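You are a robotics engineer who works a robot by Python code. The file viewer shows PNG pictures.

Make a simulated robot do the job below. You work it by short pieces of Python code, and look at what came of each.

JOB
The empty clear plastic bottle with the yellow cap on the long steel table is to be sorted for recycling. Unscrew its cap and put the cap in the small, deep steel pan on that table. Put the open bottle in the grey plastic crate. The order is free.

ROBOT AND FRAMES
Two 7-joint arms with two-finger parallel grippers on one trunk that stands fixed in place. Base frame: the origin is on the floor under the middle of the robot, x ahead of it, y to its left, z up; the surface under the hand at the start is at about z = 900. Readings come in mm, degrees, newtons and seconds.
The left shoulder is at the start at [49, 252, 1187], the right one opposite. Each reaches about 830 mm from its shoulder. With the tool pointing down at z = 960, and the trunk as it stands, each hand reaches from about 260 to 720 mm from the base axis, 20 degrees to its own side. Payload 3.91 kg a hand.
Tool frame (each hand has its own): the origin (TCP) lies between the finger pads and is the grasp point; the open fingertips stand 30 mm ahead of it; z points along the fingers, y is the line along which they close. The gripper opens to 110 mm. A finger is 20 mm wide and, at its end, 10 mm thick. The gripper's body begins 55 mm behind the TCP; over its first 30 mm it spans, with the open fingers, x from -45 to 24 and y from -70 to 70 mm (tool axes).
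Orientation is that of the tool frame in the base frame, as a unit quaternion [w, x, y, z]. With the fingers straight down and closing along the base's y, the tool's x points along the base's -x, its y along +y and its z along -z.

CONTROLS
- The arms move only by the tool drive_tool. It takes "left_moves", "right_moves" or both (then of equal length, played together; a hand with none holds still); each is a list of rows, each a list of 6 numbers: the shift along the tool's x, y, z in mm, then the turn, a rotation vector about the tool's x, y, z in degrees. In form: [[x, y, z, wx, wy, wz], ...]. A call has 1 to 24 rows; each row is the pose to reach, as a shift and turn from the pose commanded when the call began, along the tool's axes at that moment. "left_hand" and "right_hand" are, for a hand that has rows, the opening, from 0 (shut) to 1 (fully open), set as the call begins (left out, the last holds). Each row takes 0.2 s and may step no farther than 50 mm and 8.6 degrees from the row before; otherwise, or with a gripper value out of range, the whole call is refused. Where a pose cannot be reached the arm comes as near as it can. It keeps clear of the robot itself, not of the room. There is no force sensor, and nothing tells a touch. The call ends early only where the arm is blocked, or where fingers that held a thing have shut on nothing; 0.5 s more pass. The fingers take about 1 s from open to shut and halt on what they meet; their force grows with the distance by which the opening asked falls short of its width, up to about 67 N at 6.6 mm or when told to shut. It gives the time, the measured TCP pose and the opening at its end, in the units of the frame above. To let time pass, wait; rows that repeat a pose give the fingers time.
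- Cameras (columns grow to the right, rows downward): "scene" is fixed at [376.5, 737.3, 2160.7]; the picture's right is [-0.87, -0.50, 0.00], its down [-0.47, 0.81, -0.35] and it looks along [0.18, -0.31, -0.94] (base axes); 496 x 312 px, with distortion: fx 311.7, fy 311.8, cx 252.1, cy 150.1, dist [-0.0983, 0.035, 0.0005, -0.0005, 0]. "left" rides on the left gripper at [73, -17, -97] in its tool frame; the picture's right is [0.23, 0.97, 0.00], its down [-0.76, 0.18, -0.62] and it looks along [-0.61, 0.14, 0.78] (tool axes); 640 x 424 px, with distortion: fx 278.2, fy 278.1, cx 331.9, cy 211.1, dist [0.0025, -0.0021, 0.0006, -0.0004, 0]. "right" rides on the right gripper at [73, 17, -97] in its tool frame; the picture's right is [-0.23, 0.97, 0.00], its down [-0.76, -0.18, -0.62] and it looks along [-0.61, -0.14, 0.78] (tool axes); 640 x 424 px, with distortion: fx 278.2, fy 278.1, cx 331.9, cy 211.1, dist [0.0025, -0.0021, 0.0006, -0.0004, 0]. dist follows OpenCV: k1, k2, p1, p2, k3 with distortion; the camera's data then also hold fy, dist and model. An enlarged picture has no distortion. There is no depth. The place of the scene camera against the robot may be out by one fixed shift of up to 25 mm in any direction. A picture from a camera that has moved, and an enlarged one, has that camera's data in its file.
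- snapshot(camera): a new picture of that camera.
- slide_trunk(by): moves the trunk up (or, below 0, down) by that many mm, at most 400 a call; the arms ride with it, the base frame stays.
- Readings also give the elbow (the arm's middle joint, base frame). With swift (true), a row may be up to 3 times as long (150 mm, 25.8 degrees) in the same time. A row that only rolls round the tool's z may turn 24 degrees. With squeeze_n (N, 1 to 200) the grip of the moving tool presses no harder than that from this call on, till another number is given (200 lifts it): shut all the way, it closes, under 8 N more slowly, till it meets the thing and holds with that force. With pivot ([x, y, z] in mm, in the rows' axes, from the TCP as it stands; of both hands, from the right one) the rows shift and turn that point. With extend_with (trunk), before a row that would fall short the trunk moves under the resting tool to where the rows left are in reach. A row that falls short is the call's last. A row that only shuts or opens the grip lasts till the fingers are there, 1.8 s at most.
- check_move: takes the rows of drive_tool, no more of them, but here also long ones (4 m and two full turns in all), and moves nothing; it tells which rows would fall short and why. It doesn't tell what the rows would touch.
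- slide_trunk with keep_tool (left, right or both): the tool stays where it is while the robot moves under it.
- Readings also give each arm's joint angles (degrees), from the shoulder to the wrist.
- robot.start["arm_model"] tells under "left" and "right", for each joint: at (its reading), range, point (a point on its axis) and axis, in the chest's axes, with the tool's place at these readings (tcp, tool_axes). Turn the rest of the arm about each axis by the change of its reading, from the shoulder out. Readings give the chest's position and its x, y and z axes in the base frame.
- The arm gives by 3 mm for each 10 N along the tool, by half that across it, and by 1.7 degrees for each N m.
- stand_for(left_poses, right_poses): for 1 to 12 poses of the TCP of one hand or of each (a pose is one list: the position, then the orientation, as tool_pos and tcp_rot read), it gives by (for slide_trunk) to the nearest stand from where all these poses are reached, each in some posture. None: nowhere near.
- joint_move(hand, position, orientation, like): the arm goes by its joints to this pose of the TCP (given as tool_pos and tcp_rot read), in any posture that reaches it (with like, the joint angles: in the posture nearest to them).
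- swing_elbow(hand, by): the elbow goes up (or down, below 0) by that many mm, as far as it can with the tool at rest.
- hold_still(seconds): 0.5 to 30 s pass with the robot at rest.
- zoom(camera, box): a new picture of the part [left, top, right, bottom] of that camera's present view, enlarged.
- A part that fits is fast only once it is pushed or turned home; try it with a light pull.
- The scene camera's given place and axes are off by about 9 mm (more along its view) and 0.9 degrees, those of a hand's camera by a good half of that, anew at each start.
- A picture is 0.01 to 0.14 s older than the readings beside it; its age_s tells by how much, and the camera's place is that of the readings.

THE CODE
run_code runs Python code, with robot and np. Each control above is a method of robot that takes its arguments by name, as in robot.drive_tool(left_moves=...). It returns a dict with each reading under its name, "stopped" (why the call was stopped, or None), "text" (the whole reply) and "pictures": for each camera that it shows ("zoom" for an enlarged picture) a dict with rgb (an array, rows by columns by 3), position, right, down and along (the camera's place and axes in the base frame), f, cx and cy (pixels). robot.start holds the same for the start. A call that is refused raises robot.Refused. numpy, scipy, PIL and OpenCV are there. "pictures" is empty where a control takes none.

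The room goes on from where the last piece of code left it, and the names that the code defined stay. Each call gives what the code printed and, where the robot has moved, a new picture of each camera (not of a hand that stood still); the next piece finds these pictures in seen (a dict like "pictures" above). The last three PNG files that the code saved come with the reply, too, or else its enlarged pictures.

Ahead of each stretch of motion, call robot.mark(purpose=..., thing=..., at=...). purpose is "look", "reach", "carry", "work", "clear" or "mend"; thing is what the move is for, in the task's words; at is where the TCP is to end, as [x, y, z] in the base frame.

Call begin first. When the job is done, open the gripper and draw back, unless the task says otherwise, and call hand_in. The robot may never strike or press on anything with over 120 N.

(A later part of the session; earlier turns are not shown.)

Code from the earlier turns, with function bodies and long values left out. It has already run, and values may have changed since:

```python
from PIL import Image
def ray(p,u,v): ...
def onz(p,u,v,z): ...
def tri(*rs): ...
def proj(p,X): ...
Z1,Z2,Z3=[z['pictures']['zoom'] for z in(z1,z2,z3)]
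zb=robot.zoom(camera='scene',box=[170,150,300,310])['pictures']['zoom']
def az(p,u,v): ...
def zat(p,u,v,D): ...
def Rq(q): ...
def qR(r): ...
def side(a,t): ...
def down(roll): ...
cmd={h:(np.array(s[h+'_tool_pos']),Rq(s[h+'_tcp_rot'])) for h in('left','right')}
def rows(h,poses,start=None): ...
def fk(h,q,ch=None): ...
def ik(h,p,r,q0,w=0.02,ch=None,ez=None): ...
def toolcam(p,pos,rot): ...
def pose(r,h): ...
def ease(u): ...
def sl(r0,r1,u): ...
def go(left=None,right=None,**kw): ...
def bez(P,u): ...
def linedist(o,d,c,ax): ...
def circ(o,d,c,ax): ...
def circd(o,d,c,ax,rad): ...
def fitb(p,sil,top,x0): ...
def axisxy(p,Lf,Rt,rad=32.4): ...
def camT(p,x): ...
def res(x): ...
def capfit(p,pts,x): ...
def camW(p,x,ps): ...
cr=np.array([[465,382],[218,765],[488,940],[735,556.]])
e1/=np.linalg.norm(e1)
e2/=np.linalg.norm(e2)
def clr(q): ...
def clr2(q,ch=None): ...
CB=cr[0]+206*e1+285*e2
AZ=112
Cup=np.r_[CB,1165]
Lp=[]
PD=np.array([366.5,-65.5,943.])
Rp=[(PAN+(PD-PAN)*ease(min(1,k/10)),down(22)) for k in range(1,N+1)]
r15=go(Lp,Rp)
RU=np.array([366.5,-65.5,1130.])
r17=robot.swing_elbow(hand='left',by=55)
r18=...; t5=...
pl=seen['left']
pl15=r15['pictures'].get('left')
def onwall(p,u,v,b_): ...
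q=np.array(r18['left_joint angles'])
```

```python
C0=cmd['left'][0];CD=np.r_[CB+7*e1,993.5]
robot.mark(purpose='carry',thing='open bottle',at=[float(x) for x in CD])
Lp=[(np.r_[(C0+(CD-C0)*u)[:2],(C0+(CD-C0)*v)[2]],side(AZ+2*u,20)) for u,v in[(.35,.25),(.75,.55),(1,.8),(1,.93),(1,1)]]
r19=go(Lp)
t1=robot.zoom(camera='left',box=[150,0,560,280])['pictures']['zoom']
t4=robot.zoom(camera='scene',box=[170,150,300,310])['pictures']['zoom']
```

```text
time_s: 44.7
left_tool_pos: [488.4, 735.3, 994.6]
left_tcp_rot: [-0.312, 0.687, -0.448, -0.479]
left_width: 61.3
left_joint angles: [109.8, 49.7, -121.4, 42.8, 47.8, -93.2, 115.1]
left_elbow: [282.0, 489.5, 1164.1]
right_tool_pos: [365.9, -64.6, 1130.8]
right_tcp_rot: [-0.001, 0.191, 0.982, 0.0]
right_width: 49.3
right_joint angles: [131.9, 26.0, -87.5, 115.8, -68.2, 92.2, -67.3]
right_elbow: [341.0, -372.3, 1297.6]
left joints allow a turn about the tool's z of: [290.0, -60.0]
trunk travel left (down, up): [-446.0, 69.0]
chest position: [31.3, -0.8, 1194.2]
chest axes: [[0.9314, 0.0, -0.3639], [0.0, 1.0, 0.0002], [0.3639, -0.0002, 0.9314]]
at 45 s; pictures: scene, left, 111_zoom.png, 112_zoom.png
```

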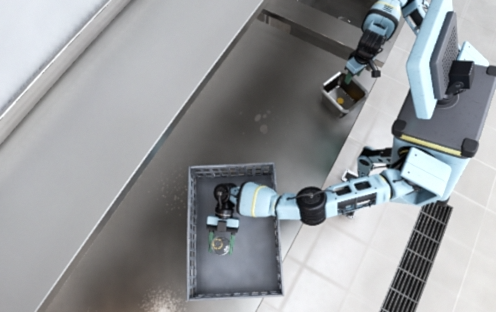

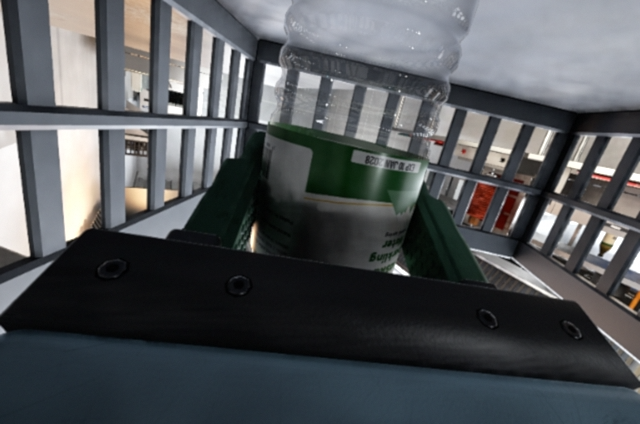

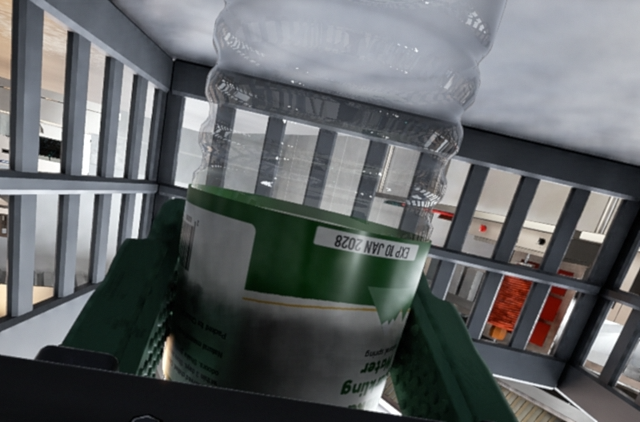

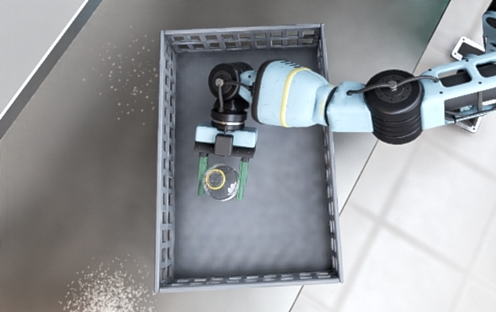

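```python
Rf=side(AZ+2,20);hf=np.array([np.cos(np.radians(AZ+2)),np.sin(np.radians(AZ+2)),0])
E=CD-75*hf+[0,0,225]-np.r_[15*e1,0]
N=9;Lp=[(bez([CD,CD-30*hf+[0,0,45],CD-40*hf+[0,0,160],E],ease(k/N)),Rf) for k in range(1,N+1)]
c=robot.check_move(left_moves=rows('left',Lp))['text'];print(c)
q=np.array(r19['left_joint angles'])
for p,r_ in Lp:
    q,e=ik('left',p,r_,q);print(p,q[5].round(),clr2(q))
robot.mark(purpose='clear',thing='open bottle',at=[float(x) for x in E])
r20=go([(CD,Rf)],left_hand=0.88)
```

```text
every row is in reach
[ 492.1  731.2 1004.4] -95.0 (27, 35)
[ 495.2  724.  1022.8] -97.0 (38, 39)
[ 498.4  716.1 1048.8] -100.0 (51, 39)
[ 501.3  707.7 1081. ] -103.0 (68, 42)
[ 503.6  698.8 1116.3] -106.0 (92, 56)
[ 505.2  689.  1150.7] -109.0 (120, 84)
[ 506.4  678.7 1180.6] -111.0 (145, 106)
[ 507.1  668.5 1203.6] -113.0 (161, 120)
[ 507.5  660.3 1218.5] -115.0 (172, 129)
time_s: 45.5
left_tool_pos: [489.9, 736.9, 993.5]
left_tcp_rot: [-0.312, 0.688, -0.447, -0.479]
left_width: 97.3
left_joint angles: [109.7, 49.6, -121.4, 42.8, 47.8, -93.3, 115.3]
left_elbow: [285.2, 489.8, 1160.6]
right_tool_pos: [365.9, -64.5, 1130.8]
right_tcp_rot: [-0.001, 0.191, 0.982, -0.001]
right_width: 49.3
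right_joint angles: [131.9, 26.0, -87.4, 115.8, -68.2, 92.2, -67.3]
right_elbow: [341.0, -372.3, 1297.6]
left joints allow a turn about the tool's z of: [290.0, -60.0]
trunk travel left (down, up): [-446.0, 69.0]
chest position: [31.4, -0.7, 1194.1]
chest axes: [[0.9313, 0.0, -0.3641], [0.0, 1.0, 0.0001], [0.3641, -0.0001, 0.9313]]
at 46 s; pictures: scene, left
```

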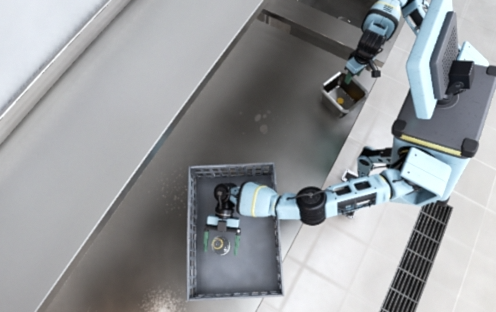

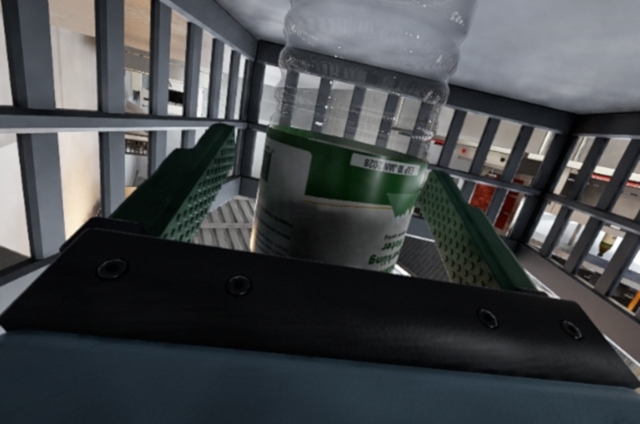

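```python
Lp=[(p,side(AZ+2-8*max(0,(k-3)/5),20)) for k,(p,_) in enumerate(Lp)]
r21=go(Lp)
g1=robot.zoom(camera='scene',box=[170,150,300,310])['pictures']['zoom']
g2=robot.zoom(camera='scene',box=[305,60,385,125])['pictures']['zoom']
g3=robot.zoom(camera='scene',box=[185,215,260,275])['pictures']['zoom']
Image.fromarray(np.vstack([np.hstack([zb['rgb'],g1['rgb']]),np.hstack([Z2['rgb'],g2['rgb']])])).save('cmp.png')
Image.fromarray(g3['rgb']).save('bottle.png')
```

```text
time_s: 47.8
left_tool_pos: [505.8, 659.9, 1218.8]
left_tcp_rot: [-0.345, 0.655, -0.493, -0.457]
left_width: 97.3
left_joint angles: [140.6, 53.6, -122.9, 67.1, 41.2, -112.3, 100.0]
left_elbow: [247.3, 503.9, 1276.7]
right_tool_pos: [364.8, -64.0, 1130.0]
right_tcp_rot: [-0.001, 0.191, 0.982, -0.001]
right_width: 49.3
right_joint angles: [131.8, 26.0, -87.5, 115.8, -68.2, 92.1, -67.3]
right_elbow: [341.0, -372.3, 1297.6]
left joints allow a turn about the tool's z of: [270.0, -70.0]
trunk travel left (down, up): [-446.0, 69.0]
chest position: [29.8, -0.6, 1194.6]
chest axes: [[0.9319, 0.0, -0.3628], [0.0, 1.0, 0.0], [0.3628, 0.0, 0.9319]]
at 48 s; pictures: scene, left, cmp.png, bottle.png
```

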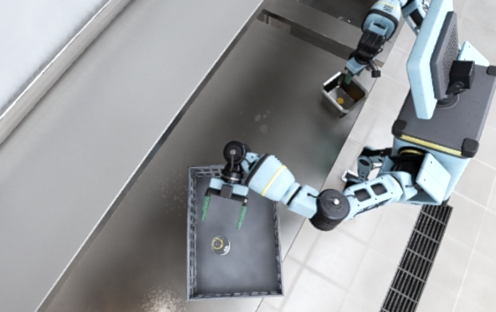

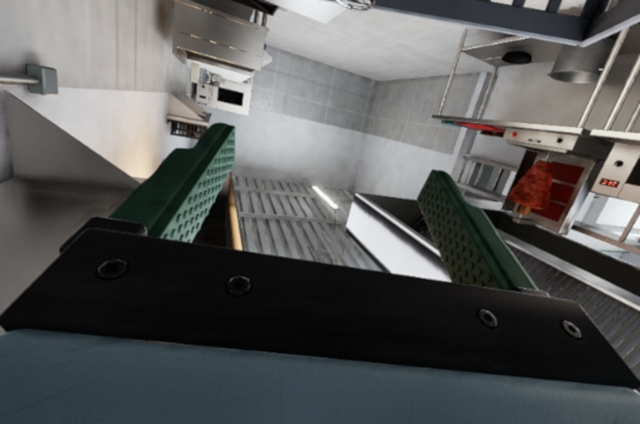

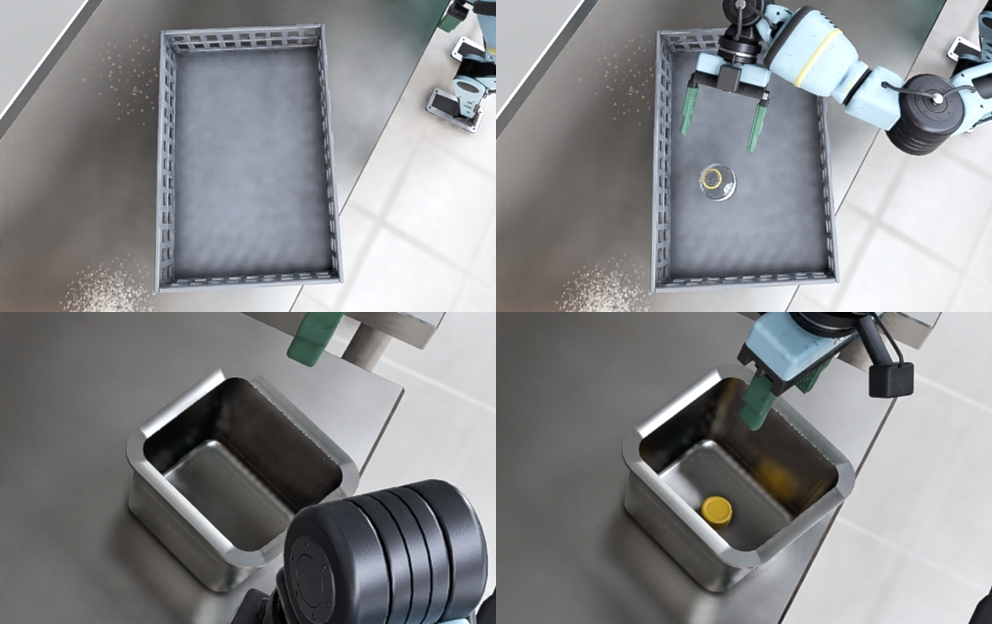

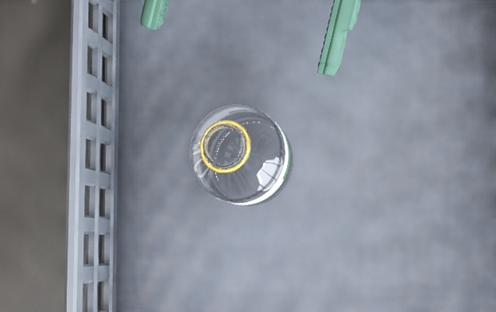

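Request:
hand_in()

```text
Handed in.
```

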